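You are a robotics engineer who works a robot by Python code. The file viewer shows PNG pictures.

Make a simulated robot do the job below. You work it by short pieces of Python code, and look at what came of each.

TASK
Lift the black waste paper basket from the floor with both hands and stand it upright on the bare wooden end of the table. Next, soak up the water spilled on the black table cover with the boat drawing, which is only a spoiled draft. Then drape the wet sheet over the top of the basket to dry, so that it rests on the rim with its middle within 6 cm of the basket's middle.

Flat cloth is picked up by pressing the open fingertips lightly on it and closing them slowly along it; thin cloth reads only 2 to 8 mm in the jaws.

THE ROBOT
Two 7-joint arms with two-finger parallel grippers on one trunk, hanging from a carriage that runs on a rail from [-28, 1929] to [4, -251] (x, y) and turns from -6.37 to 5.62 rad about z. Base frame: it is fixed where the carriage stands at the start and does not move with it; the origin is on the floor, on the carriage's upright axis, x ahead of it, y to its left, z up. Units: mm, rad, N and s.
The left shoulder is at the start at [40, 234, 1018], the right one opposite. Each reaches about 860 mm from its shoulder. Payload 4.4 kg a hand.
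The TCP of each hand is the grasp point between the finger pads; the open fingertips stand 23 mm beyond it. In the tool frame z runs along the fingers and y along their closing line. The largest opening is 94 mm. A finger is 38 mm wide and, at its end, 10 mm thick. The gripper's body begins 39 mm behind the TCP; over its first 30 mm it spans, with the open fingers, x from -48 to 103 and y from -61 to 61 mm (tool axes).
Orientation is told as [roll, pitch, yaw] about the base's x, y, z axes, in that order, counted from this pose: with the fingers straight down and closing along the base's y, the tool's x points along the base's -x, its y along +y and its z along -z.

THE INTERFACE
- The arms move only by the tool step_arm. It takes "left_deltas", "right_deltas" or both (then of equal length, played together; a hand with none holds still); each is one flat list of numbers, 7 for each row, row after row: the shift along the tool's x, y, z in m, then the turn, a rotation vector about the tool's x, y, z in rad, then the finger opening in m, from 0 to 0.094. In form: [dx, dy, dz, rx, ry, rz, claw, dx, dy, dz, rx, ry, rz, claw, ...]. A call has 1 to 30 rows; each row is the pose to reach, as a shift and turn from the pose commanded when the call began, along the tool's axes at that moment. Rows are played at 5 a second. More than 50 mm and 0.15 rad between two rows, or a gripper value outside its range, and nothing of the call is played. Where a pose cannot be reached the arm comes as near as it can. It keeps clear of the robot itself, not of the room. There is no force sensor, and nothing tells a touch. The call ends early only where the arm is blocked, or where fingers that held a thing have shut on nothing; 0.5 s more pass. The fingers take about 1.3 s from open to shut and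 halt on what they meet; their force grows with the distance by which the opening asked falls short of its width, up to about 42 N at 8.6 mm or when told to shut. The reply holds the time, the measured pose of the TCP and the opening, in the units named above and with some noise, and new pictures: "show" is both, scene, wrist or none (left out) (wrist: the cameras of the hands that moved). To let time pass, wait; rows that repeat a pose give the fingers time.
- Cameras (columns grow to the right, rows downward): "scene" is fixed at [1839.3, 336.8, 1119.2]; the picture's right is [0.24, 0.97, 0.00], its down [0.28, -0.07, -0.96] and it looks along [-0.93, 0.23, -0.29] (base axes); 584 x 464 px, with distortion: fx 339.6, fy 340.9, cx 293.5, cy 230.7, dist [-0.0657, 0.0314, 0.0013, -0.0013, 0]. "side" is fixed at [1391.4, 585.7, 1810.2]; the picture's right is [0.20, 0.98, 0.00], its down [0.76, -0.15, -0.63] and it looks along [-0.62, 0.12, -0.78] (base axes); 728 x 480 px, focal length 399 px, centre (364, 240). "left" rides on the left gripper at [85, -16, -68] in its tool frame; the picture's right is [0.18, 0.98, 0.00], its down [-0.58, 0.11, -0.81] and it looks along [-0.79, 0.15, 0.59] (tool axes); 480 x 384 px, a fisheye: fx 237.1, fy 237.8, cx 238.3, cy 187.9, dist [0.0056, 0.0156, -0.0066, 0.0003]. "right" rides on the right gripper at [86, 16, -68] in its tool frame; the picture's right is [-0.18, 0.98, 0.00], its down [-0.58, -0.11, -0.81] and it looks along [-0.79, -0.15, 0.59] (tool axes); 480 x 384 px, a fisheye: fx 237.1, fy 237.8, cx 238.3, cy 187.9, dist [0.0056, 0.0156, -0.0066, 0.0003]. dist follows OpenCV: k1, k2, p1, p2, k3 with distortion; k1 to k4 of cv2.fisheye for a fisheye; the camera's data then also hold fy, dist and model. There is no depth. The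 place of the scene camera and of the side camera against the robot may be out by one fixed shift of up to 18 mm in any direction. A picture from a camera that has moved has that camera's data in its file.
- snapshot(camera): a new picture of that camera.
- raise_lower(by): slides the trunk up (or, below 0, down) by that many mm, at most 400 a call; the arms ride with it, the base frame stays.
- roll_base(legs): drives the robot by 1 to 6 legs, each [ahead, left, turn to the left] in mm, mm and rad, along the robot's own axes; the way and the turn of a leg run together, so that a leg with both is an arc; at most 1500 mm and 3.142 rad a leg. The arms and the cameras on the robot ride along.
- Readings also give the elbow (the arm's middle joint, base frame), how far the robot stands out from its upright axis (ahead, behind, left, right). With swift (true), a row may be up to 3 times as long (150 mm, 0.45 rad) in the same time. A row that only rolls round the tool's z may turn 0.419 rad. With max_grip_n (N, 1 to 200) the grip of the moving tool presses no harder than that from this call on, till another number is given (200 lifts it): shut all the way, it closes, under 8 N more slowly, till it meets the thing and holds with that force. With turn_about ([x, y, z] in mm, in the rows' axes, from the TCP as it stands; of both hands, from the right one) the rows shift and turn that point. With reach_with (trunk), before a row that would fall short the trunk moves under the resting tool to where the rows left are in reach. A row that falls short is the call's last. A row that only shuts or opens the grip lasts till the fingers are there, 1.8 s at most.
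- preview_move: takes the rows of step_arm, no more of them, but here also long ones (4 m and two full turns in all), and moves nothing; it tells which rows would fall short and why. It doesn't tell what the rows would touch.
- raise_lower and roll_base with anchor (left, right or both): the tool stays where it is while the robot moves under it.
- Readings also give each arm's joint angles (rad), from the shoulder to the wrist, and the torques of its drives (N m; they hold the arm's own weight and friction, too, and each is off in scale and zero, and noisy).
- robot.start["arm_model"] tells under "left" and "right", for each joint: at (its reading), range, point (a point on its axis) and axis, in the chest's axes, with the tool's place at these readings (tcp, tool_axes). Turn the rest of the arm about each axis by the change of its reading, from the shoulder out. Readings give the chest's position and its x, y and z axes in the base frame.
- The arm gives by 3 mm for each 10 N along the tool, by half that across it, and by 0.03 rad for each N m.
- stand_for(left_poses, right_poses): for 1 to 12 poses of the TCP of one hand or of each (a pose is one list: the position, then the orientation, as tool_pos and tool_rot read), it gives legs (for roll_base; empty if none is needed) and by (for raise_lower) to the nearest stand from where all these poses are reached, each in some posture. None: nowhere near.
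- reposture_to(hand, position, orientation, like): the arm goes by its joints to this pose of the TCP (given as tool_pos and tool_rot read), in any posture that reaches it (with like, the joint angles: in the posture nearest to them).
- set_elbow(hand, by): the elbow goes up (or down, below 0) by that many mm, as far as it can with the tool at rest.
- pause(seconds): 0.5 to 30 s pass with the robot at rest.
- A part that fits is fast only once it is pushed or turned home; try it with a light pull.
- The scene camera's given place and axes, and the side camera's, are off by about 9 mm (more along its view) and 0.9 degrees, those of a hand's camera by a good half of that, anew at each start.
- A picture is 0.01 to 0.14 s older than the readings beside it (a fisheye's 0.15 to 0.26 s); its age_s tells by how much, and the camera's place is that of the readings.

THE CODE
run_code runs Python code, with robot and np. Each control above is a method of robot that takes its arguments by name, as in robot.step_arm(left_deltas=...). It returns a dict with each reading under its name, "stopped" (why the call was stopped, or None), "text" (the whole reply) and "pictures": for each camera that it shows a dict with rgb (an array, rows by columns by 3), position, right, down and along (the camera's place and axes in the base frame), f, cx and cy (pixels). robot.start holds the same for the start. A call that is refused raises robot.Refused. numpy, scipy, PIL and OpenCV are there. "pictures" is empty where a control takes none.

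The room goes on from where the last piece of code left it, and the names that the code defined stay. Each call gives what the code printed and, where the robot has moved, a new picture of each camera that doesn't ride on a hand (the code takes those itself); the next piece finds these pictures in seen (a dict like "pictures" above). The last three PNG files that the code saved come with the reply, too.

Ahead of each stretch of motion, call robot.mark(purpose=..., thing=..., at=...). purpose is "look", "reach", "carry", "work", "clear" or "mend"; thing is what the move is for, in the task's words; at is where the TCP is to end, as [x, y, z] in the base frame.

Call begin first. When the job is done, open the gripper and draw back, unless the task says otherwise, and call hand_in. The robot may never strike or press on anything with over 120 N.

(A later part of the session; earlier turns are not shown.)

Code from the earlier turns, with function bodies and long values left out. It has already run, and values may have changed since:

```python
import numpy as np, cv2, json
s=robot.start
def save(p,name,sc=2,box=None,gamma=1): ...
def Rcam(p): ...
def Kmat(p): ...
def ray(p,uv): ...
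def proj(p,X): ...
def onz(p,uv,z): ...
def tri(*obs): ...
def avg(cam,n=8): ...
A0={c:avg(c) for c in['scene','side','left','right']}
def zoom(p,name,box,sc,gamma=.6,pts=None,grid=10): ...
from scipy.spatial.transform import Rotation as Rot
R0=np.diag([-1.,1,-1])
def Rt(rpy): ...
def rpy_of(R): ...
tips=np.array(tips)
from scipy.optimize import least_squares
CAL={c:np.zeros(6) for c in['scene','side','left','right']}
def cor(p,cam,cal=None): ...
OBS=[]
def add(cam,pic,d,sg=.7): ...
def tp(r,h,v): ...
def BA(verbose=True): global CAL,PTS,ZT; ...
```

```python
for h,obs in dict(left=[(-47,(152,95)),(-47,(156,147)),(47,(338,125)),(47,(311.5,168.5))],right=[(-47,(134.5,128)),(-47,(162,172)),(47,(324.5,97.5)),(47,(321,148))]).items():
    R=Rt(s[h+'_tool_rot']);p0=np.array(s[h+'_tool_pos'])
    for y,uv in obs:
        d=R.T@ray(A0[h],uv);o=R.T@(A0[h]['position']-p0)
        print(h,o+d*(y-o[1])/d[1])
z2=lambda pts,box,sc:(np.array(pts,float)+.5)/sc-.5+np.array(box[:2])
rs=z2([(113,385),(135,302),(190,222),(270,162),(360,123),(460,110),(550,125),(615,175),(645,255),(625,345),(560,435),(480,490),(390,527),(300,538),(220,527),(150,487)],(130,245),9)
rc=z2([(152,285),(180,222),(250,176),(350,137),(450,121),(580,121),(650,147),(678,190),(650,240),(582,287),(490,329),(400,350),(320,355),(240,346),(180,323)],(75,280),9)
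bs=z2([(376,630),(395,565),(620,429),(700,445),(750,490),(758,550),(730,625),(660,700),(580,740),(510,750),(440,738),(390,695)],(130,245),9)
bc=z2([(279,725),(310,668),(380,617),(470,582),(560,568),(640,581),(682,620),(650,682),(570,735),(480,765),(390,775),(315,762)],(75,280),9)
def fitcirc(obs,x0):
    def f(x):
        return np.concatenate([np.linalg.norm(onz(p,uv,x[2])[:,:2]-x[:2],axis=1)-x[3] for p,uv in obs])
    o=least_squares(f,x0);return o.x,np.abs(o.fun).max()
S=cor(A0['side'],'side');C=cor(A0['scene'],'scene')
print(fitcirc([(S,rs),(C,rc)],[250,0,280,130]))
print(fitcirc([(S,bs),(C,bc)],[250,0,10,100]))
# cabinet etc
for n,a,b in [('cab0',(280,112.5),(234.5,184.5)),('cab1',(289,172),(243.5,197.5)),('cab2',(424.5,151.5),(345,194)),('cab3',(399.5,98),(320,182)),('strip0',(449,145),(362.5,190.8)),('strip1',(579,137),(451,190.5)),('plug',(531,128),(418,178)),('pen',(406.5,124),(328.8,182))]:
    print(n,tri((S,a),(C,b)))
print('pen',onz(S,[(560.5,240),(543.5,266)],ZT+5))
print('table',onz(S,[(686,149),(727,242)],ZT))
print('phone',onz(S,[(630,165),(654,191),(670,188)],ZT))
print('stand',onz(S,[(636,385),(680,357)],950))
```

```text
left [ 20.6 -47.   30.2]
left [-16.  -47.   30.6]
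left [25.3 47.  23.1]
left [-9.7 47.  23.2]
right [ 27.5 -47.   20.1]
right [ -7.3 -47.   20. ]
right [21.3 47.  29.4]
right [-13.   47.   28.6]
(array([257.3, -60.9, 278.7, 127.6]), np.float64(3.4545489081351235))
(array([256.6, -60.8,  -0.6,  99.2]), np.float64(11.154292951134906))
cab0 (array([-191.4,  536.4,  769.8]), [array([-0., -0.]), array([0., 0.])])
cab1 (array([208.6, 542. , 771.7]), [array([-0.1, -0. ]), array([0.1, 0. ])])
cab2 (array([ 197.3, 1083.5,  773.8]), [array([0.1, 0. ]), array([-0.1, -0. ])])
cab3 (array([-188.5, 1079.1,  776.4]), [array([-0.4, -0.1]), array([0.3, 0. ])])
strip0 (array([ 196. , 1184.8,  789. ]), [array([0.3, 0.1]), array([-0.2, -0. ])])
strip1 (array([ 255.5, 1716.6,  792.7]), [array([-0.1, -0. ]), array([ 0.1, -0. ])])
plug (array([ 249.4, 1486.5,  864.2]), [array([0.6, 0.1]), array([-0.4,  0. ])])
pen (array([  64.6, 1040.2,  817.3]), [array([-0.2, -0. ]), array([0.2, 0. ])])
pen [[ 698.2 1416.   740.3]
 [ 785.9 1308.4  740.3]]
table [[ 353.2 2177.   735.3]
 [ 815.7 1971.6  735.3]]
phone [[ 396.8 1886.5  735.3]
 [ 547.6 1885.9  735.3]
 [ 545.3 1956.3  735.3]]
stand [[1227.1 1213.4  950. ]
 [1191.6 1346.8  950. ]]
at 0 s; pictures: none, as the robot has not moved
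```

```python
from scipy.interpolate import BSpline
from scipy.spatial.transform import Slerp
CMD={h:[np.array(s[h+'_tool_pos'],float),Rt([0,0,0]),94.] for h in['left','right']}
CMD['left'][0]=np.array([464.5,402.8,1078.7]);CMD['right'][0]=np.array([504.5,-23.2,1096.4])
LAST=s
def ease(n,a=.25):
    t=np.linspace(0,1,2001);v=np.minimum(1,np.minimum(t,1-t)/a);v=v*v*(3-2*v)+.08
    u=np.r_[0,np.cumsum((v[1:]+v[:-1])/2)];u/=u[-1]
    return np.interp(np.arange(1,n+1)/n,t,u)
def curve(ctrl,u):
    c=np.array(ctrl,float);k=min(len(c)-1,2 if len(c)>4 else 3)
    kn=np.r_[np.zeros(k),np.linspace(0,1,len(c)-k+1),np.ones(k)]
    p=BSpline(kn,c,k)(np.linspace(0,1,1000));L=np.r_[0,np.cumsum(np.linalg.norm(np.diff(p,axis=0),axis=1))]
    if L[-1]<1e-6: return np.tile(c[-1],(len(u),1))
    return np.c_[[np.interp(u*L[-1],L,p[:,i]) for i in range(3)]].T
def path(h,ctrl,n,R=None,g=None,start=None,a=.25):
    p0,Ra,g0=start or CMD[h];u=ease(n,a)
    ps=curve([p0]+list(ctrl),u)
    Rs=Slerp([0,1],Rot.from_matrix([Ra,Ra if R is None else R]))(np.clip(u,0,1)).as_matrix()
    gs=g0+((g0 if g is None else g)-g0)*u
    return [[p,r,gg] for p,r,gg in zip(ps,Rs,gs)]
def rows(h,poses):
    p0,Ra,_=CMD[h];o=[]
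    for p,R,g in poses:
        o+=list(Ra.T@(np.array(p)-p0)/1000)+list(Rot.from_matrix(Ra.T@R).as_rotvec())+[min(.094,max(0,g/1000))]
    return [float(x) for x in o]
def brief(r):
    print('t',r['time_s'],'stopped',r['stopped'],'base',r['robot x, y, heading'],'chest',r['chest position'])
    for h in['left','right']:
        print(h,r[h+'_tool_pos'],r[h+'_tool_rot'],'gap',r[h+'_finger_gap'],'cmd',CMD[h][0],'elbow',r[h+'_elbow'],'\n   q',r[h+'_joint angles'],'tau',r[h+'_joint torques'])
def go(left=None,right=None,**kw):
    global LAST
    a={h+'_deltas':rows(h,ps) for h,ps in(('left',left),('right',right)) if ps}
    r=robot.step_arm(**a,**kw);LAST=r
    for h,ps in(('left',left),('right',right)):
        if ps:
            CMD[h]=[np.array(ps[-1][0],float),ps[-1][1],ps[-1][2]]
            if r['stopped']: CMD[h][0]=np.array(r[h+'_tool_pos']);CMD[h][1]=Rt(r[h+'_tool_rot'])
    brief(r)
    if r['stopped']: print(r['text'])
    return r
def prev(left=None,right=None):
    r=robot.preview_move(**{h+'_deltas':rows(h,ps) for h,ps in(('left',left),('right',right)) if ps});print(r['text']);return r
pl=path('left',[[430,150,1000],[270,67,700],[257,67,365]],24,g=70,a=.2)
pr=path('right',[[440,-170,1000],[270,-189,700],[257,-189,365]],24,g=70,a=.2)
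print(np.array([p[0] for p in pl]));print(np.linalg.norm(np.diff([p[0] for p in pl],axis=0),axis=1).max())
r=prev(pl+path('left',[[257,67,265]],3,start=pl[-1]),pr+path('right',[[257,-189,265]],3,start=pr[-1]))
print(r.keys())
print(robot.stand_for(left_poses=[[257,67,265,0,0,0]],right_poses=[[257,-189,265,0,0,0]])['text'])
```

```text
[[ 463.8  398.2 1077.2]
 [ 462.   385.9 1073. ]
 [ 457.8  362.8 1063.8]
 [ 450.2  330.4 1047.8]
 [ 439.6  294.6 1025. ]
 [ 427.1  261.3  998.1]
 [ 413.4  231.4  967.9]
 [ 399.1  204.8  935. ]
 [ 384.4  181.4  900. ]
 [ 369.7  160.9  863.2]
 [ 355.2  143.   824.9]
 [ 341.2  127.6  785.5]
 [ 327.8  114.4  745. ]
 [ 315.2  103.1  703.7]
 [ 303.5   93.7  661.7]
 [ 292.9   85.9  619. ]
 [ 283.4   79.6  575.9]
 [ 275.1   74.7  532.3]
 [ 268.2   71.   488.3]
 [ 262.8   68.7  444.9]
 [ 259.5   67.5  408.1]
 [ 257.8   67.1  383. ]
 [ 257.2   67.   369.9]
 [ 257.    67.   365. ]]
44.633323657029656
every row is in reach
dict_keys(['stopped', 'text', 'every row is in reach', 'pictures'])
legs: []
by: -100.0
at 0 s; pictures: scene, side
```

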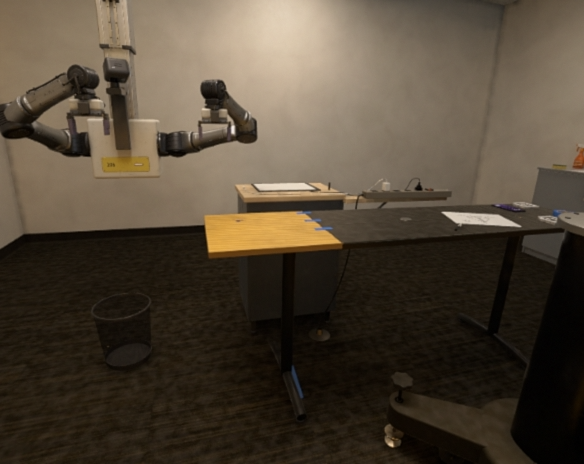

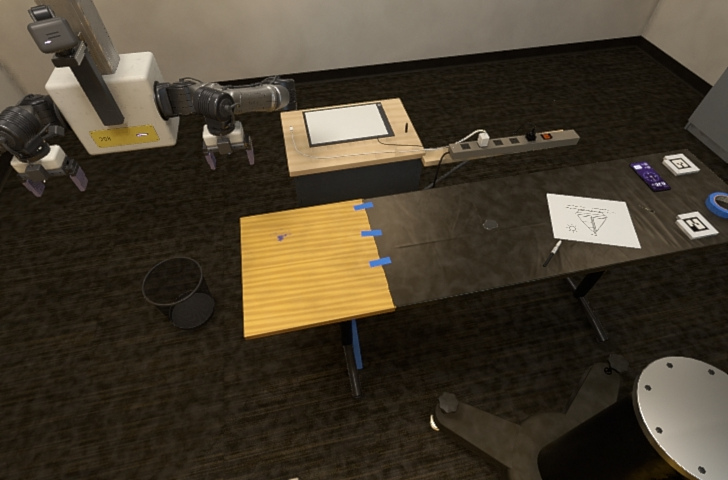

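```python
AM=s['arm_model']
def fk(h,q):
    m=AM[h];T=np.eye(4);pts=[];axs=[]
    for i in range(7):
        a=np.array(m['axis'][i]);p=np.array(m['point'][i])
        pts.append(T[:3,:3]@p+T[:3,3]);axs.append(T[:3,:3]@a)
        Ri=Rot.from_rotvec(a/np.linalg.norm(a)*(q[i]-m['at'][i])).as_matrix();Ti=np.eye(4);Ti[:3,:3]=Ri;Ti[:3,3]=p-Ri@p;T=T@Ti
    return T[:3,:3]@np.array(m['tcp'])+T[:3,3],T[:3,:3]@np.array(m['tool_axes']).T,np.array(pts),np.array(axs)
def ik(h,q,p,R):
    q=np.array(q,float);rg=np.array(AM[h]['range'])
    for _ in range(60):
        t,Rq,pts,axs=fk(h,q);e=np.r_[(p-t)/300,Rot.from_matrix(R@Rq.T).as_rotvec()]
        if np.abs(e).max()<1e-4:break
        J=np.r_[np.cross(axs,t-pts).T/300,axs.T];dq=J.T@np.linalg.solve(J@J.T+1e-4*np.eye(6),e)
        bad=((q+dq<rg[:,0])|(q+dq>rg[:,1]))
        if bad.any(): J[:,bad]=0;dq=J.T@np.linalg.solve(J@J.T+1e-4*np.eye(6),e)
        q=np.clip(q+np.clip(dq,-.2,.2),rg[:,0],rg[:,1])
    return q,np.abs(e).max(),pts
def sim(h,poses,q=None,chest=None,every=2):
    q=LAST[h+'_joint angles'] if q is None else q;c=np.array(LAST['chest position'] if chest is None else chest,float)
    for i,(p,R,g) in enumerate(poses):
        q,e,pts=ik(h,q,np.array(p)-c,R)
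        if i%every==every-1 or i==len(poses)-1: print(h,np.array(p),np.round(q,2).tolist(),round(e,3),'elbow',pts[3]+c)
    return q
q=sim('left',pl+path('left',[[257,67,265]],3,start=pl[-1]));q=sim('right',pr+path('right',[[257,-189,265]],3,start=pr[-1]))
```

```text
left [ 462.   385.9 1073. ] [1.95, 1.11, -1.45, 1.75, 1.84, -1.99, 0.71] 0.0 elbow [ 219.8  555.4 1095.2]
left [ 450.2  330.4 1047.8] [1.92, 1.06, -1.46, 1.89, 1.88, -1.91, 0.89] 0.0 elbow [ 234.7  547.  1093.4]
left [427.1 261.3 998.1] [1.86, 1.0, -1.49, 2.07, 1.86, -1.77, 1.11] 0.0 elbow [ 259.5  532.  1085.6]
left [399.1 204.8 935. ] [1.76, 0.91, -1.55, 2.22, 1.77, -1.64, 1.32] 0.0 elbow [ 289.   511.4 1068.5]
left [369.7 160.9 863.2] [1.65, 0.81, -1.63, 2.33, 1.6, -1.53, 1.51] 0.0 elbow [ 320.3  483.9 1038. ]
left [341.2 127.6 785.5] [1.5, 0.7, -1.75, 2.36, 1.37, -1.45, 1.68] 0.0 elbow [345.3 451.7 991.5]
left [315.2 103.1 703.7] [1.34, 0.6, -1.86, 2.31, 1.13, -1.4, 1.78] 0.0 elbow [355.1 420.5 933.8]
left [292.9  85.9 619. ] [1.17, 0.52, -1.96, 2.19, 0.93, -1.33, 1.83] 0.0 elbow [348.4 394.1 875.4]
left [275.1  74.7 532.3] [1.02, 0.44, -2.04, 2.0, 0.77, -1.23, 1.83] 0.0 elbow [330.5 370.3 822.9]
left [262.8  68.7 444.9] [0.88, 0.37, -2.08, 1.76, 0.68, -1.1, 1.8] 0.0 elbow [306.3 344.4 777.5]
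left [257.8  67.1 383. ] [0.78, 0.31, -2.1, 1.54, 0.65, -0.97, 1.76] 0.0 elbow [286.1 321.6 748.5]
left [257.  67. 365.] [0.75, 0.28, -2.1, 1.47, 0.65, -0.93, 1.74] 0.0 elbow [279.7 313.8 740.5]
left [257.   67.  293.3] [0.64, 0.17, -2.12, 1.12, 0.69, -0.75, 1.63] 0.0 elbow [249.5 273.1 709.2]
left [257.  67. 265.] [0.58, 0.11, -2.12, 0.95, 0.74, -0.67, 1.56] 0.0 elbow [233.1 250.4 696.8]
right [ 498.5  -36.  1087.2] [1.78, 0.29, -1.2, 1.53, 1.77, -2.0, 1.32] 0.0 elbow [ 396.5 -312.4 1107.3]
right [ 475.   -73.7 1049.6] [1.71, 0.42, -1.2, 1.73, 1.78, -1.97, 1.38] 0.0 elbow [ 388.7 -360.  1079.2]
right [ 439.  -112.3  985.8] [1.6, 0.57, -1.21, 1.99, 1.75, -1.9, 1.45] 0.0 elbow [ 370.1 -412.5 1037.8]
right [ 403.2 -139.   915. ] [1.47, 0.69, -1.26, 2.19, 1.65, -1.81, 1.49] 0.0 elbow [ 346.2 -450.7  996.3]
right [ 369.8 -157.3  840.5] [1.32, 0.78, -1.34, 2.32, 1.48, -1.73, 1.51] 0.0 elbow [ 319.6 -477.   955.3]
right [ 339.7 -169.9  763.5] [1.17, 0.84, -1.46, 2.38, 1.25, -1.63, 1.51] 0.0 elbow [ 291.6 -493.2  915.2]
right [ 313.3 -178.4  684.5] [1.01, 0.87, -1.57, 2.36, 1.01, -1.53, 1.5] 0.0 elbow [ 264.5 -500.3  877.5]
right [ 291.3 -183.9  603.9] [0.87, 0.86, -1.67, 2.25, 0.8, -1.4, 1.48] 0.0 elbow [ 241.7 -497.9  842.8]
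right [ 274.2 -187.1  522.1] [0.74, 0.81, -1.73, 2.08, 0.66, -1.25, 1.47] 0.0 elbow [ 224.9 -485.2  809.1]
right [ 262.5 -188.6  440. ] [0.64, 0.73, -1.77, 1.84, 0.57, -1.09, 1.45] 0.0 elbow [ 212.9 -461.8  774.8]
right [ 257.8 -189.   381.8] [0.57, 0.65, -1.78, 1.64, 0.54, -0.97, 1.43] 0.0 elbow [ 205.9 -437.6  749.9]
right [ 257. -189.  365.] [0.56, 0.63, -1.78, 1.57, 0.54, -0.93, 1.42] 0.0 elbow [ 204.  -429.1  742.6]
right [ 257.  -189.   293.3] [0.49, 0.49, -1.8, 1.25, 0.57, -0.75, 1.35] 0.0 elbow [ 196.1 -383.3  711.2]
right [ 257. -189.  265.] [0.46, 0.42, -1.8, 1.09, 0.6, -0.67, 1.3] 0.0 elbow [ 191.8 -359.2  698.5]
at 0 s; pictures: none, as the robot has not moved
```

```python
def sync(r):
    global LAST
    LAST=r
    for h in['left','right']:
        CMD[h][0]=np.array(r[h+'_tool_pos'],float);CMD[h][1]=Rt(r[h+'_tool_rot'])
    brief(r)
robot.mark(purpose='reach',thing='black waste paper basket',at=[257,67,365])
r=robot.roll_base(legs=[[1.6,-110,0]]);sync(r)
pl=path('left',[[430,130,1000],[270,67,700],[257,67,365]],22,R=R0,g=70,a=.2)
pr=path('right',[[440,-175,1000],[270,-189,700],[257,-189,365]],22,R=R0,g=70,a=.2)
print([np.linalg.norm(np.diff([p[0] for p in x],axis=0),axis=1).max() for x in(pl,pr)])
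prev(pl+path('left',[[257,67,265]],3,start=pl[-1]),pr+path('right',[[257,-189,265]],3,start=pr[-1]))
q=sim('left',pl);
```

```text
t 1.8 stopped None base [-0.2, -109.6, 0.001] chest [2.2, -108.2, 1019.6]
left [465.2, 296.2, 1078.8] [0.0, 0.0, -0.001] gap 93.7 cmd [ 465.2  296.2 1078.8] elbow [219.2, 449.6, 1093.8] 
   q [1.962, 1.117, -1.449, 1.71, 1.826, -2.011, 0.66] tau [15.55, -5.31, 8.14, -0.9, 0.02, 0.02, -0.05]
right [505.0, -130.5, 1096.5] [-0.001, -0.001, 0.0] gap 94.2 cmd [ 505.  -130.5 1096.5] elbow [398.6, -403.3, 1114.0] 
   q [1.801, 0.244, -1.201, 1.463, 1.768, -2.011, 1.306] tau [25.66, 1.89, 8.19, 0.44, 0.55, 0.1, -0.12]
[np.float64(45.340342241783574), np.float64(43.82644763865294)]
every row is in reach
left [ 461.   278.8 1069.6] [1.95, 1.12, -1.45, 1.77, 1.84, -1.98, 0.71] 0.0 elbow [ 218.6  449.6 1093.6]
left [ 441.5  227.4 1028.2] [1.89, 1.11, -1.47, 1.95, 1.86, -1.88, 0.89] 0.0 elbow [ 224.8  448.2 1084.1]
left [410.1 177.2 959.9] [1.8, 1.1, -1.52, 2.17, 1.8, -1.72, 1.08] 0.0 elbow [ 233.3  446.5 1065.6]
left [377.8 141.1 883.4] [1.67, 1.08, -1.6, 2.33, 1.65, -1.58, 1.25] 0.0 elbow [ 246.8  440.7 1039.7]
left [347.1 114.9 802.2] [1.52, 1.02, -1.71, 2.42, 1.41, -1.47, 1.41] 0.0 elbow [ 264.2  428.9 1002.8]
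left [319.5  95.8 718. ] [1.33, 0.94, -1.83, 2.41, 1.13, -1.38, 1.53] 0.0 elbow [277.7 411.6 954.3]
left [295.9  82.4 631.5] [1.15, 0.86, -1.93, 2.31, 0.89, -1.3, 1.6] 0.0 elbow [281.1 390.9 901. ]
left [277.1  73.5 543.3] [0.99, 0.77, -1.99, 2.13, 0.71, -1.18, 1.63] 0.0 elbow [275.5 366.9 849.8]
left [263.8  68.5 453.8] [0.84, 0.67, -2.02, 1.88, 0.6, -1.04, 1.64] 0.0 elbow [264.5 337.3 802.3]
left [258.   67.1 385.1] [0.74, 0.58, -2.03, 1.65, 0.57, -0.91, 1.62] 0.0 elbow [253.4 308.4 767.8]
left [257.  67. 365.] [0.71, 0.55, -2.03, 1.57, 0.56, -0.87, 1.61] 0.0 elbow [249.7 298.5 757.9]
at 2 s; pictures: scene, side
```

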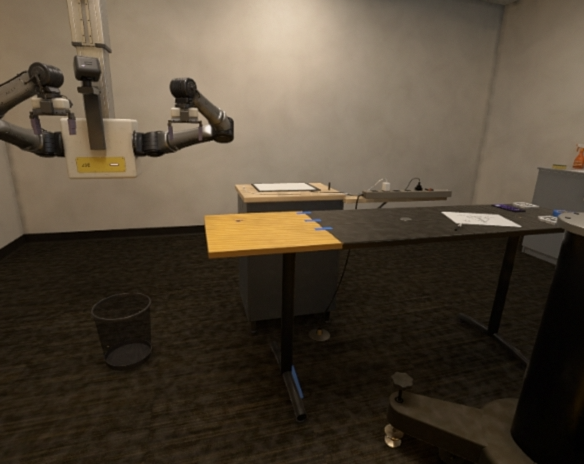

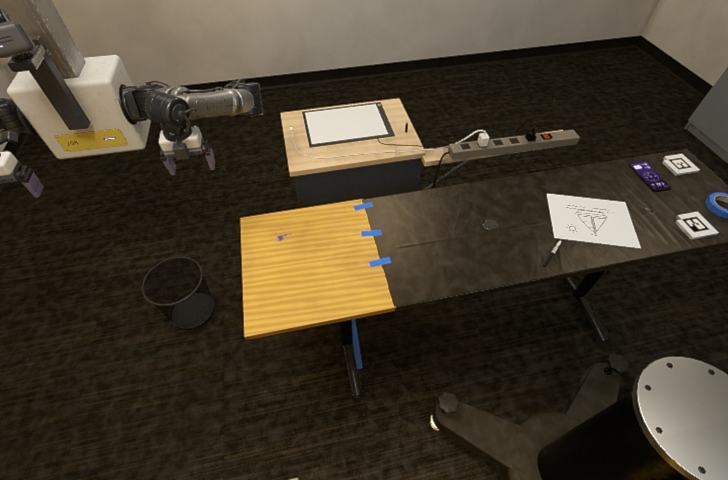

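```python
A1={c:avg(c,3) for c in['scene','side','left']};r1=LAST
r=go(pl,pr)
A2={c:avg(c,4) for c in['scene','side','left','right']};r2=r
th=np.linspace(0,2*np.pi,48,endpoint=False)
circ=lambda c,rad:np.c_[c[0]+rad*np.cos(th),c[1]+rad*np.sin(th),np.full(len(th),c[2])]
for h in['left','right']: zoom(A2[h],h+'.png',(0,0,480,260),3,grid=20,pts=proj(cor(A2[h],h),circ([257.3,-60.9,278.7],127.6)))
zoom(A1['left'],'c.png',(160,0,480,220),4,gamma=.8,grid=20,pts=proj(cor(A1['left'],'left'),list(PTS.values())))
```

```text
t 6.6 stopped None base [-0.2, -109.9, 0.001] chest [1.3, -109.2, 1017.7]
left [260.6, 65.0, 365.3] [0.002, -0.002, 0.003] gap 69.6 cmd [257.  67. 365.] elbow [262.4, 290.2, 764.5] 
   q [0.754, 0.529, -2.096, 1.569, 0.576, -0.848, 1.663] tau [12.41, 3.43, 4.13, 4.71, -0.04, 0.0, -0.02]
right [257.0, -189.1, 364.6] [0.005, 0.002, -0.002] gap 70.2 cmd [ 257. -189.  365.] elbow [290.1, -426.3, 745.9] 
   q [0.789, 0.298, -2.161, 1.491, 0.649, -0.897, 1.782] tau [16.15, 0.96, 4.8, 5.19, 0.41, 0.1, 0.02]
at 7 s; pictures: scene, side, left.png, right.png, c.png
```

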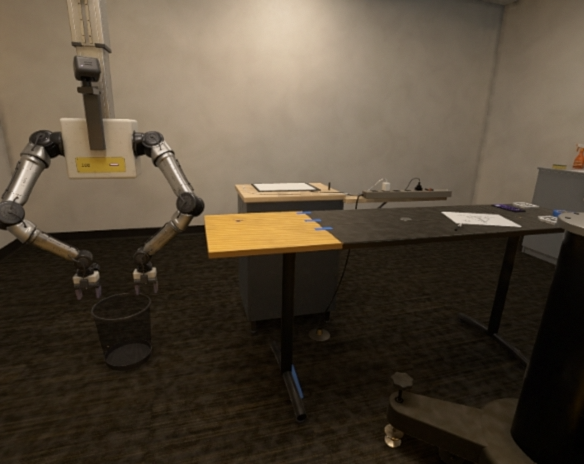

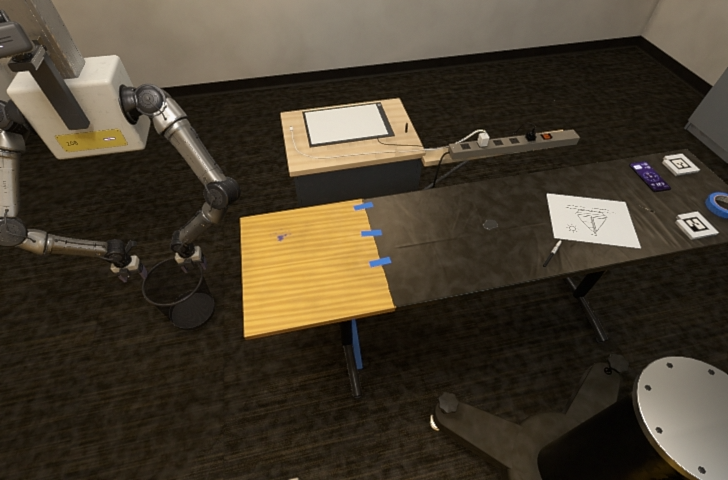

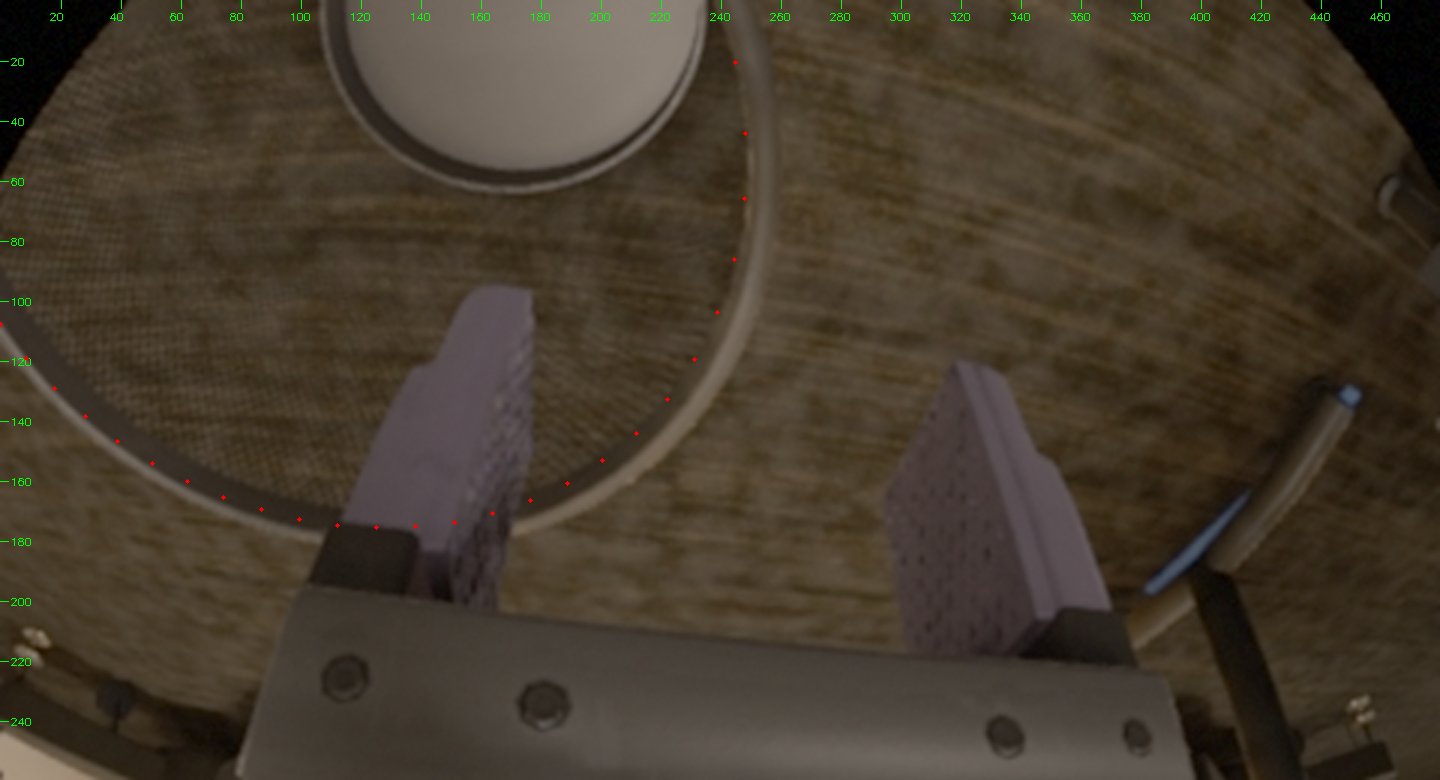

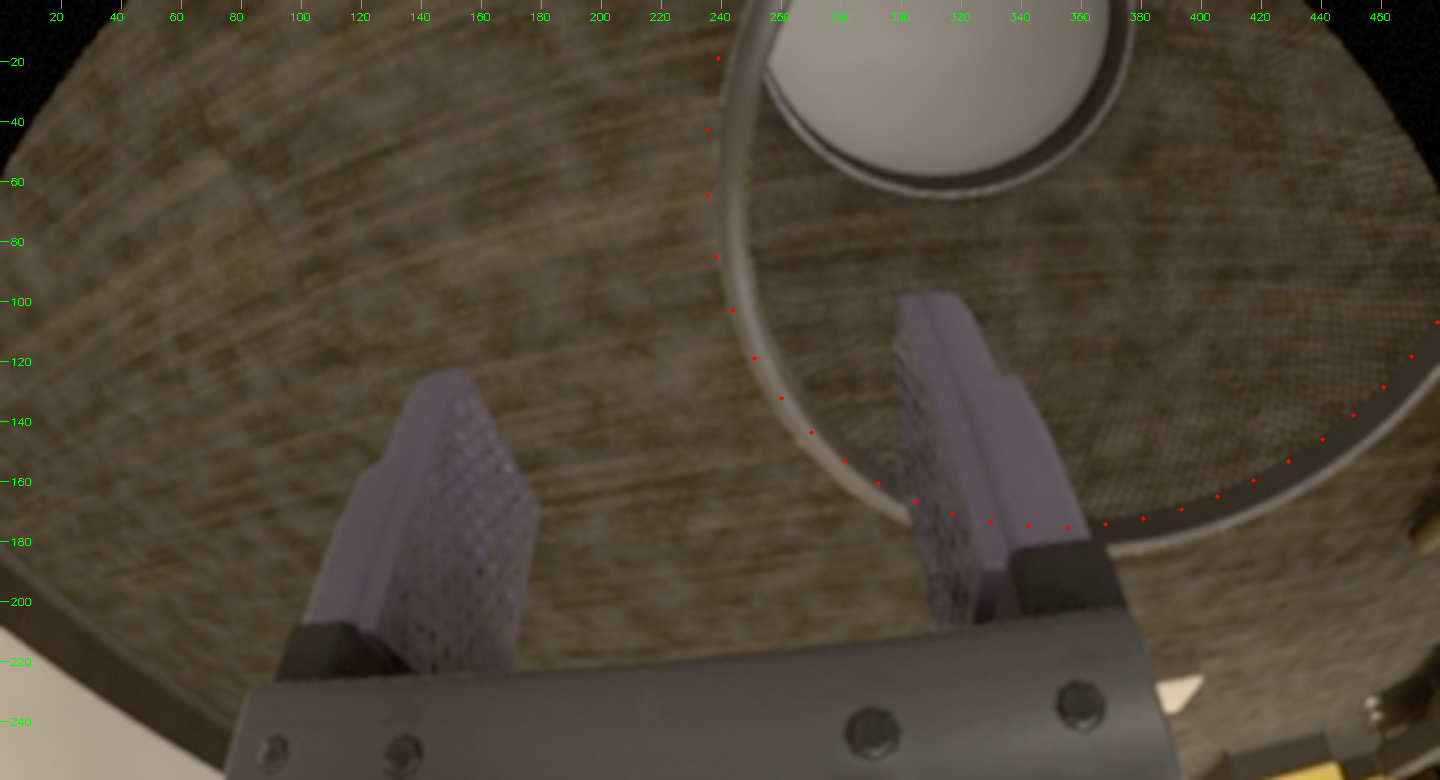

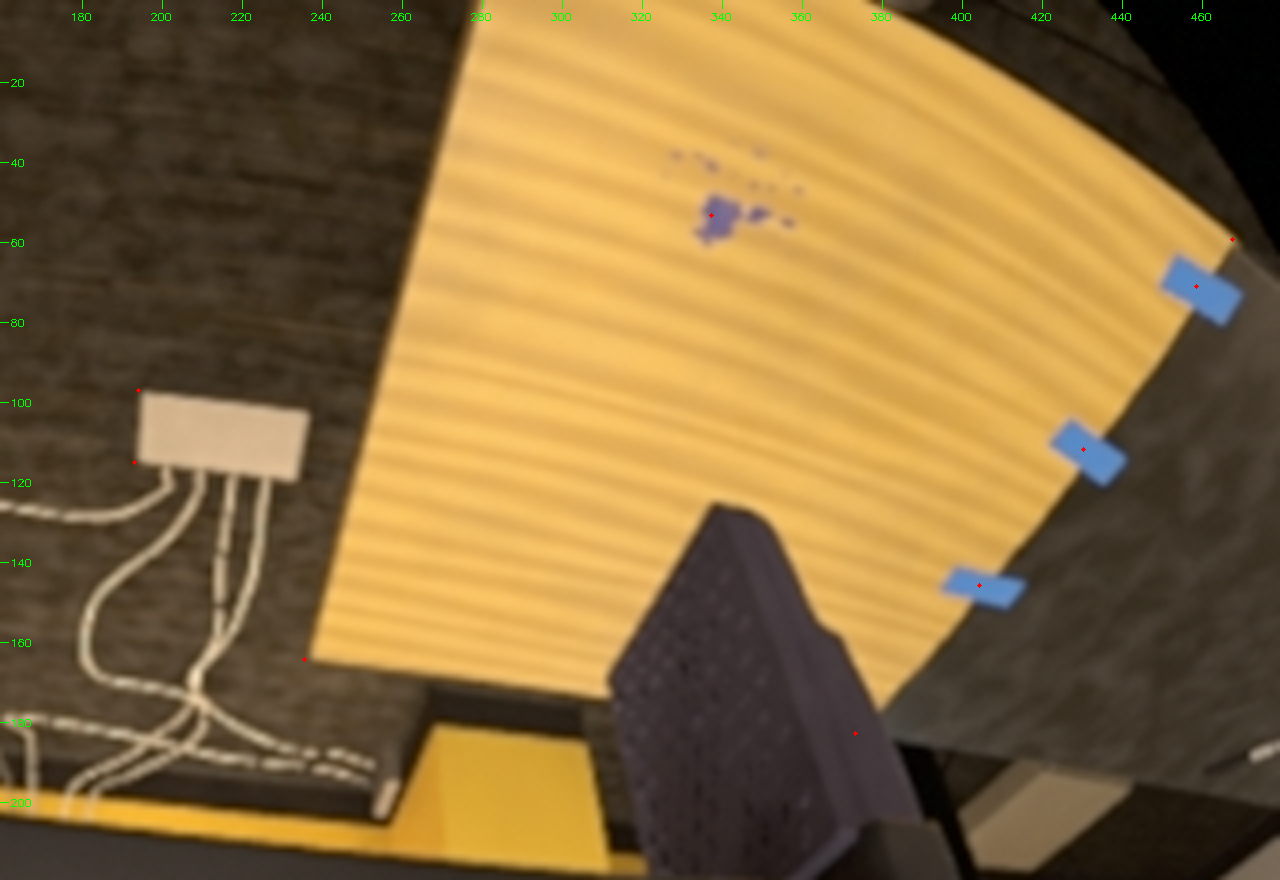

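```python
rl=z2([(748,30),(760,110),(763,190),(752,275),(725,355),(680,420),(620,473),(550,512),(300,523),(220,497),(150,458),(80,400),(20,325)],(0,0),3)
rr=z2([(765,20),(742,90),(733,170),(737,250),(760,340),(800,415),(850,468),(895,502),(1130,537),(1210,520),(1290,487),(1360,440),(1425,378)],(0,0),3)
print(fitcirc([(cor(A2['left'],'left'),rl),(cor(A2['right'],'right'),rr)],[257,-60,280,128]))
print(fitcirc([(A2['left'],rl),(A2['right'],rr)],[257,-60,280,128]))
print(A2['left']['position'],A2['right']['position'])
x=robot.snapshot(camera='left');print(x['text'])
```

```text
(array([263.1, -53.2, 280.3, 127.9]), np.float64(7.2825547098856305))
(array([265. , -51.9, 274.7, 130.3]), np.float64(7.971391366350161))
[172.   48.2 433.2] [ 171.9 -174.2  434.7]
taken
at 7 s; pictures: none, as the robot has not moved
```

```python
TH=np.linspace(0,2*np.pi,2000)
def fitc2(obs,x0,fix=None):
    def f(x):
        X=np.c_[x[0]+x[3]*np.cos(TH),x[1]+x[3]*np.sin(TH),np.full(len(TH),x[2])];r=[]
        for p,uv in obs:
            q=proj(p,X);t=np.gradient(q,axis=0);t/=np.linalg.norm(t,axis=1,keepdims=True)
            i=np.argmin(((q[None]-uv[:,None])**2).sum(2),1);d=uv-q[i];r.append(d[:,0]*t[i,1]-d[:,1]*t[i,0])
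        if fix: r.append([(x[k]-v)*5 for k,v in fix.items()])
        return np.concatenate(r)
    o=least_squares(f,x0,diff_step=1e-4);return o.x,o.fun
x,e=fitc2([(cor(A2['left'],'left'),rl),(cor(A2['right'],'right'),rr)],[260,-55,280,128]);print(x,e)
print(fitc2([(A2['left'],rl),(A2['right'],rr)],[260,-55,280,128]))
for h in['left','right']: zoom(A2[h],h+'.png',(0,0,480,260),3,grid=20,pts=proj(cor(A2[h],h),circ(x[:3],x[3])))
```

```text
[262.8 -55.2 279.8 128.1] [-1.8  0.7  1.4  1.3  0.4  0.8  1.1  0.7  1.9  1.8  2.4  3.3  4.3 -0.3 -0.8 -0.1  0.2 -0.  -0.6 -0.8 -1.9 -1.5 -2.5 -3.4 -3.5 -3.9]
(array([265. , -54.2, 274. , 130.6]), array([-1.6,  0.8,  1.5,  1.3,  0.4,  0.8,  1.1,  0.8,  2.3,  2.2,  2.8,  3.7,  4.6, -0.5, -0.9, -0.1,  0.2,  0. , -0.7, -0.9, -2. , -1.8, -2.8, -3.8, -4. ,
       -4.5]))
at 7 s; pictures: left.png, right.png
```

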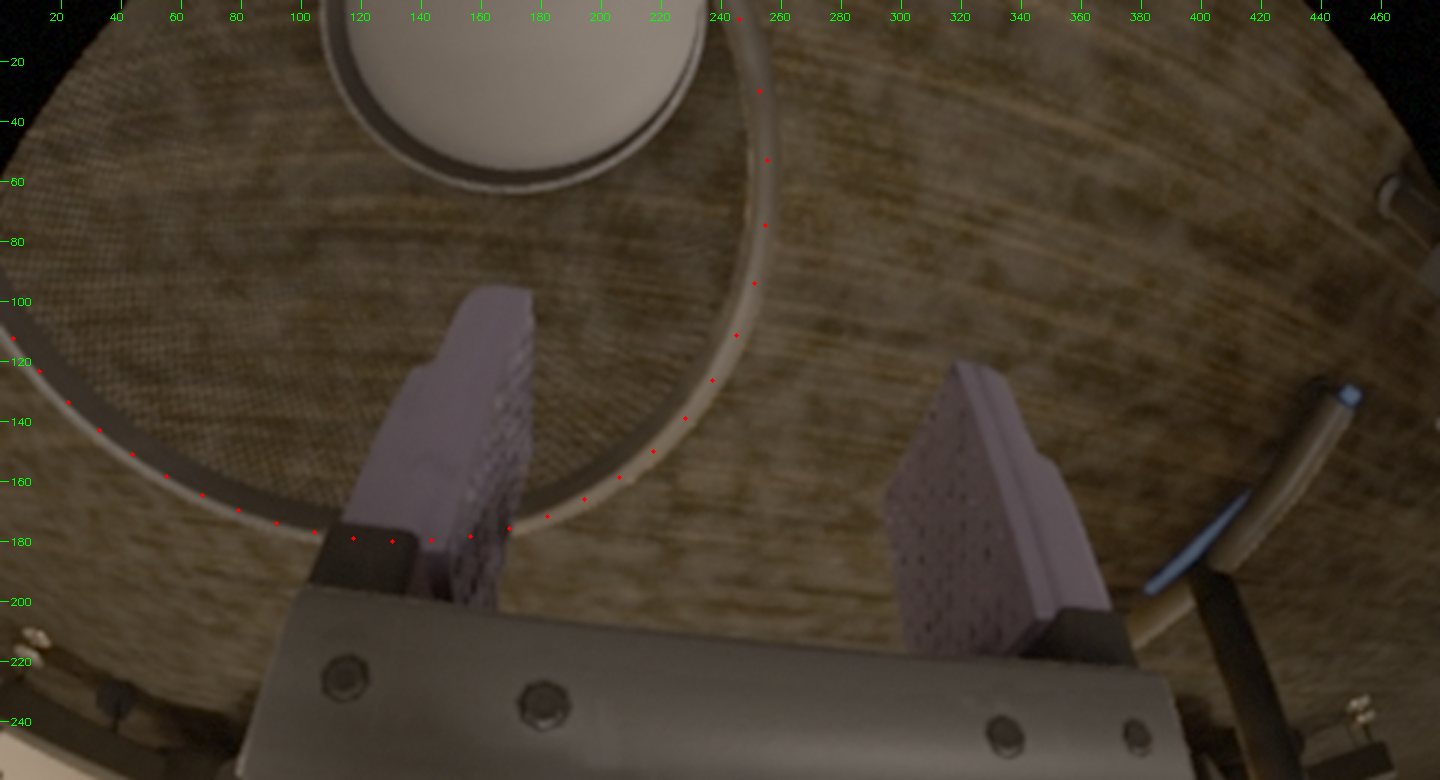

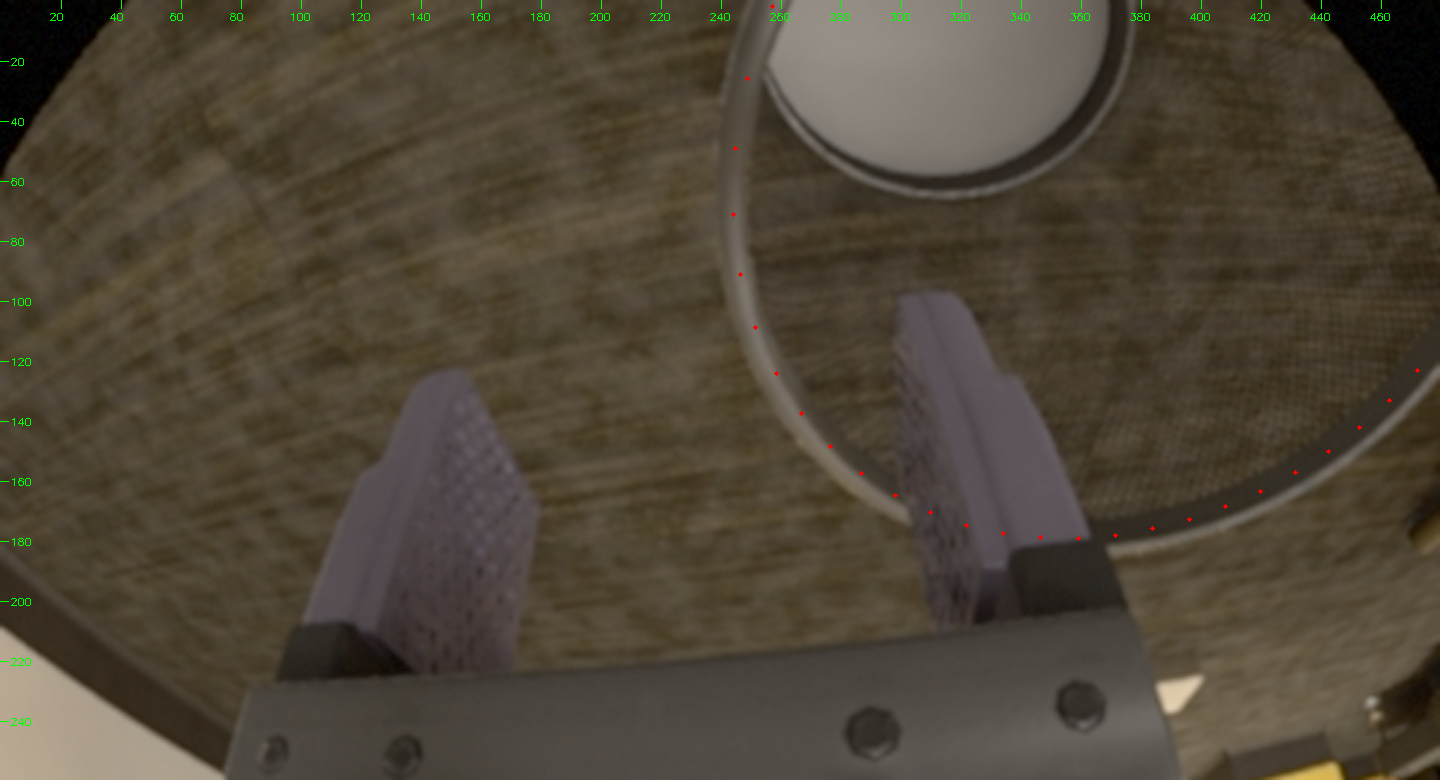

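```python
robot.mark(purpose='reach',thing='black waste paper basket',at=[262,71.5,268])
pl=path('left',[[262,71.5,320],[262,71.5,268]],6,g=40);pr=path('right',[[262,-182.5,320],[262,-182.5,268]],6,g=40)
pl+=[[pl[-1][0],R0,0]];pr+=[[pr[-1][0],R0,0]]
r=go(pl,pr)
A3={c:avg(c,2) for c in['scene','side','left','right']};r3=r
for h in['left','right']: zoom(A3[h],h+'.png',(0,0,480,384),2,grid=0)
zoom(A3['scene'],'b.png',(55,240,195,380),6)
```

```text
t 9.0 stopped None base [-0.2, -109.9, 0.001] chest [0.9, -109.1, 1018.0]
left [264.6, 67.4, 267.4] [-0.039, 0.0, 0.027] gap 7.8 cmd [262.   71.5 268. ] elbow [234.7, 231.4, 714.0] 
   q [0.606, 0.363, -2.086, 1.093, 0.681, -0.555, 1.522] tau [9.46, 4.79, 0.35, 2.18, -0.6, -1.99, -0.8]
right [260.5, -181.4, 268.7] [0.044, -0.002, -0.004] gap 8.7 cmd [ 262.  -182.5  268. ] elbow [241.3, -368.4, 703.1] 
   q [0.607, 0.138, -2.154, 0.983, 0.742, -0.613, 1.588] tau [17.23, 2.77, 3.08, 1.08, 0.11, -1.55, -0.13]
at 9 s; pictures: scene, side, left.png, right.png, b.png
```

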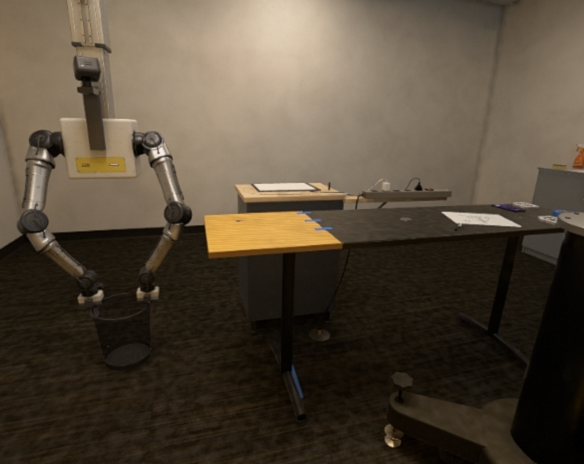

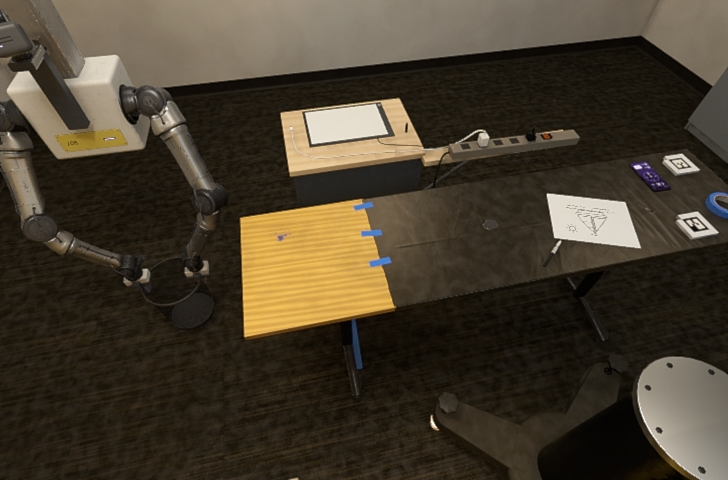

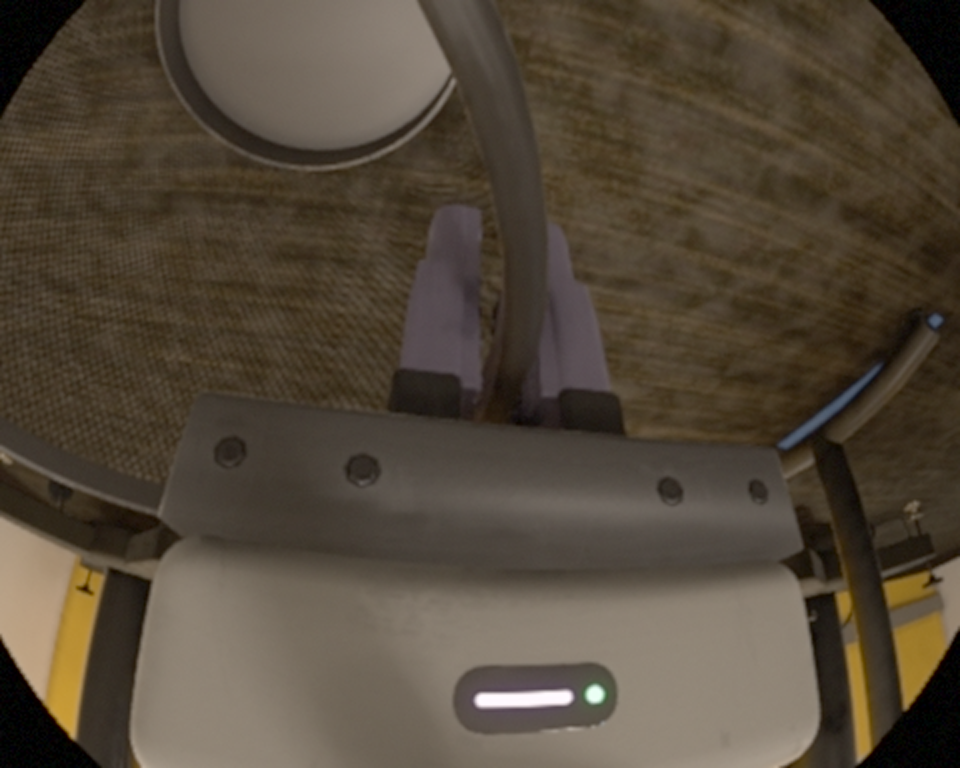

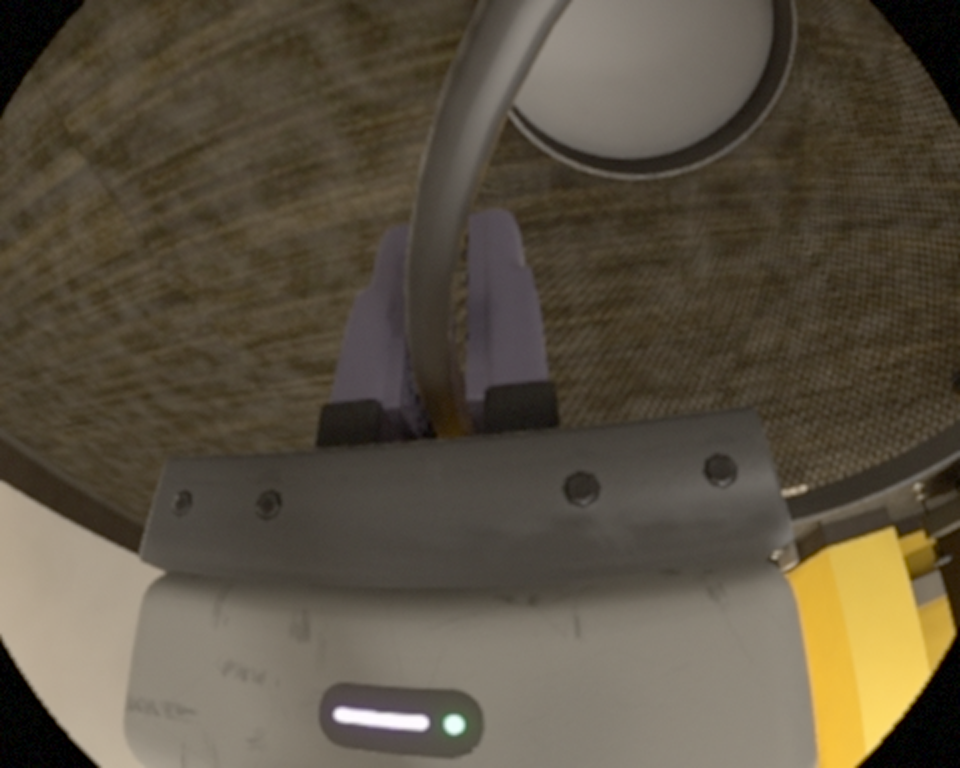

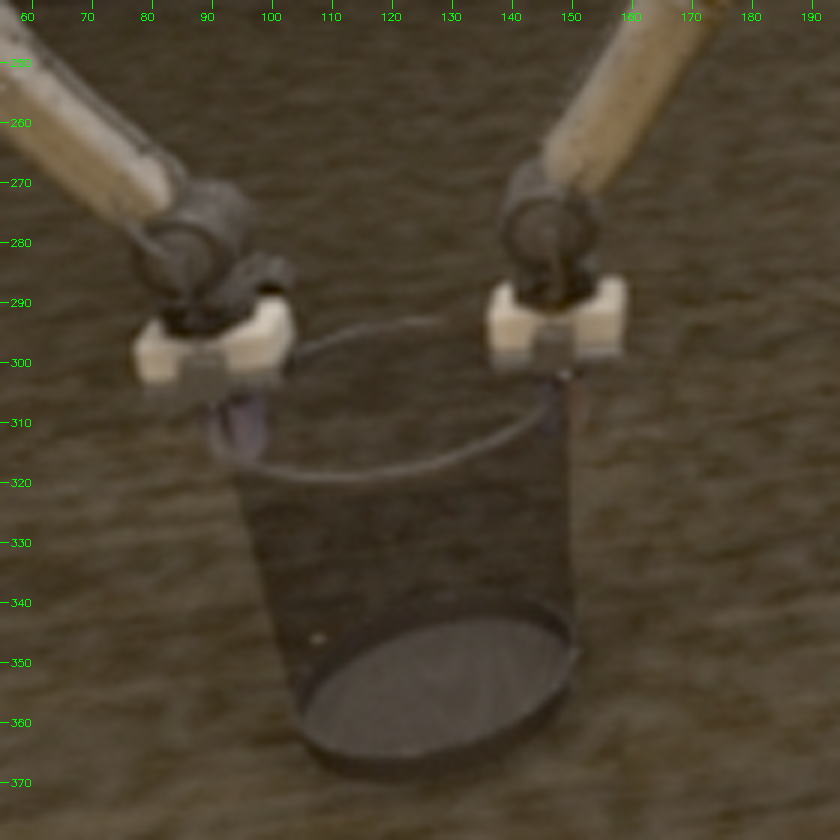

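```python
robot.mark(purpose='carry',thing='black waste paper basket',at=[570,696,1003])
r=robot.raise_lower(by=170);LAST=r
for h in CMD: CMD[h][0]=CMD[h][0]+[0,0,170]
brief(r);print(r['text'])
```

```text
t 11.6 stopped None base [-0.2, -109.9, 0.001] chest [1.8, -108.1, 1188.5]
left [265.6, 66.0, 437.1] [-0.052, 0.002, 0.032] gap 7.3 cmd [262.   71.5 438. ] elbow [236.7, 231.4, 884.8] 
   q [0.611, 0.361, -2.101, 1.087, 0.691, -0.531, 1.529] tau [10.14, 5.13, -0.05, 1.77, -0.56, -2.06, -0.77]
right [259.9, -180.3, 436.5] [0.051, -0.001, -0.004] gap 8.3 cmd [ 262.  -182.5  438. ] elbow [238.5, -369.5, 869.1] 
   q [0.599, 0.143, -2.135, 0.981, 0.737, -0.611, 1.574] tau [17.63, 3.17, 2.73, 1.79, 0.09, -1.8, -0.11]
time_s: 11.6
left_tool_pos: [265.6, 66.0, 437.1]
left_tool_rot: [-0.052, 0.002, 0.032]
left_finger_gap: 7.3
left_joint angles: [0.611, 0.361, -2.101, 1.087, 0.691, -0.531, 1.529]
left_joint torques: [10.14, 5.13, -0.05, 1.77, -0.56, -2.06, -0.77]
left_elbow: [236.7, 231.4, 884.8]
right_tool_pos: [259.9, -180.3, 436.5]
right_tool_rot: [0.051, -0.001, -0.004]
right_finger_gap: 8.3
right_joint angles: [0.599, 0.143, -2.135, 0.981, 0.737, -0.611, 1.574]
right_joint torques: [17.63, 3.17, 2.73, 1.79, 0.09, -1.8, -0.11]
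right_elbow: [238.5, -369.5, 869.1]
trunk travel left (down, up): [-325.0, 445.0]
robot x, y, heading: [-0.2, -109.9, 0.001]
stands out: [324.0, 94.0, 426.0, 347.0]
chest position: [1.8, -108.1, 1188.5]
chest axes: [[1.0, -0.0001, -0.0003], [0.0001, 1.0, 0.0], [0.0003, 0.0, 1.0]]
at 12 s; pictures: scene, side
```

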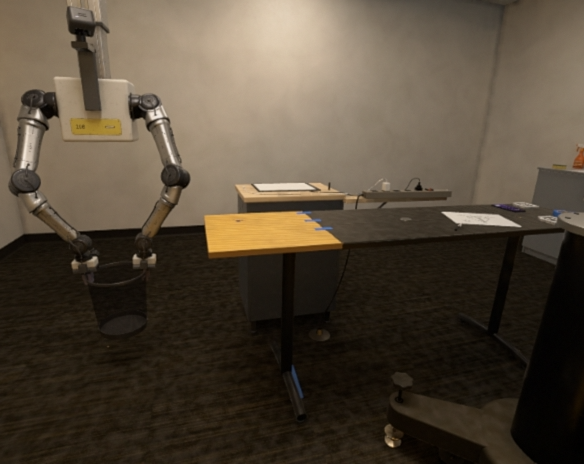

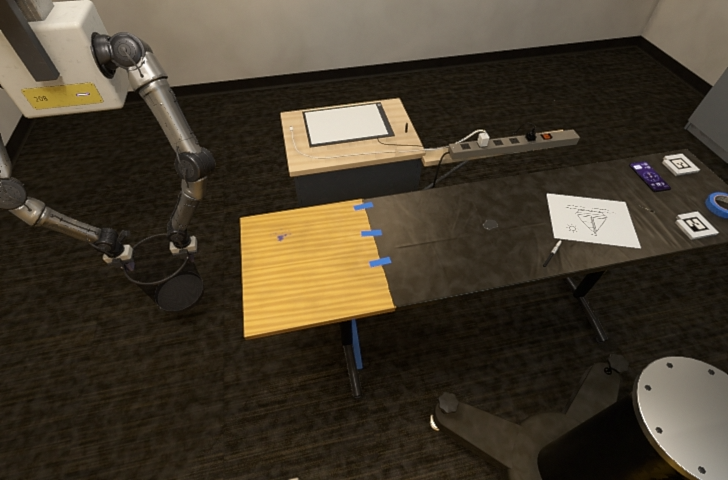

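```python
RL=Rt([-.07,0,.025]);RR=Rt([.07,0,-.005])
c0=np.array([262,-55.5,438.]);n=21;u=ease(n,.22)
cs=curve([c0,[300,-55.5,680],[450,-50,950],[578,-40,1055]],u)
w=np.minimum(1,np.arange(1,n+1)/5)
def mk(h,off,R):
    o0=CMD[h][0]-c0;Rs=Slerp([0,1],Rot.from_matrix([CMD[h][1],R]))(w).as_matrix()
    return [[c+o0+(np.array(off)-o0)*wi,Ri,0] for c,wi,Ri in zip(cs,w,Rs)]
pl=mk('left',[2,123.7,0],RL);pr=mk('right',[-2,-123.7,0],RR)
print(np.linalg.norm(np.diff(cs,axis=0),axis=1).max())
x=prev(pl,pr)
if 'every row is in reach' in x['text']:
    r=go(pl,pr)
    if not r['stopped']:
        A4={c:avg(c,2) for c in['scene','side','left','right']};r4=r
        zoom(A4['scene'],'b.png',(20,100,260,300),5,grid=20)
```

```text
42.17295974304343
every row is in reach
t 16.2 stopped None base [-0.2, -109.9, 0.001] chest [1.8, -109.2, 1187.0]
left [582.3, 81.6, 1056.5] [-0.078, 0.008, 0.036] gap 6.2 cmd [ 580.    83.7 1055. ] elbow [356.1, 327.4, 1230.1] 
   q [1.719, 0.653, -1.714, 1.557, 1.744, -1.463, 0.925] tau [23.78, -0.18, 9.38, -1.23, -0.52, -0.57, -0.41]
right [576.5, -163.6, 1055.6] [0.074, -0.005, -0.006] gap 8.0 cmd [ 576.  -163.7 1055. ] elbow [399.0, -450.9, 1223.5] 
   q [1.676, 0.375, -1.644, 1.477, 1.7, -1.477, 1.101] tau [29.02, 3.57, 9.72, 0.06, 0.25, -0.28, -0.17]
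at 16 s; pictures: scene, side, b.png
```

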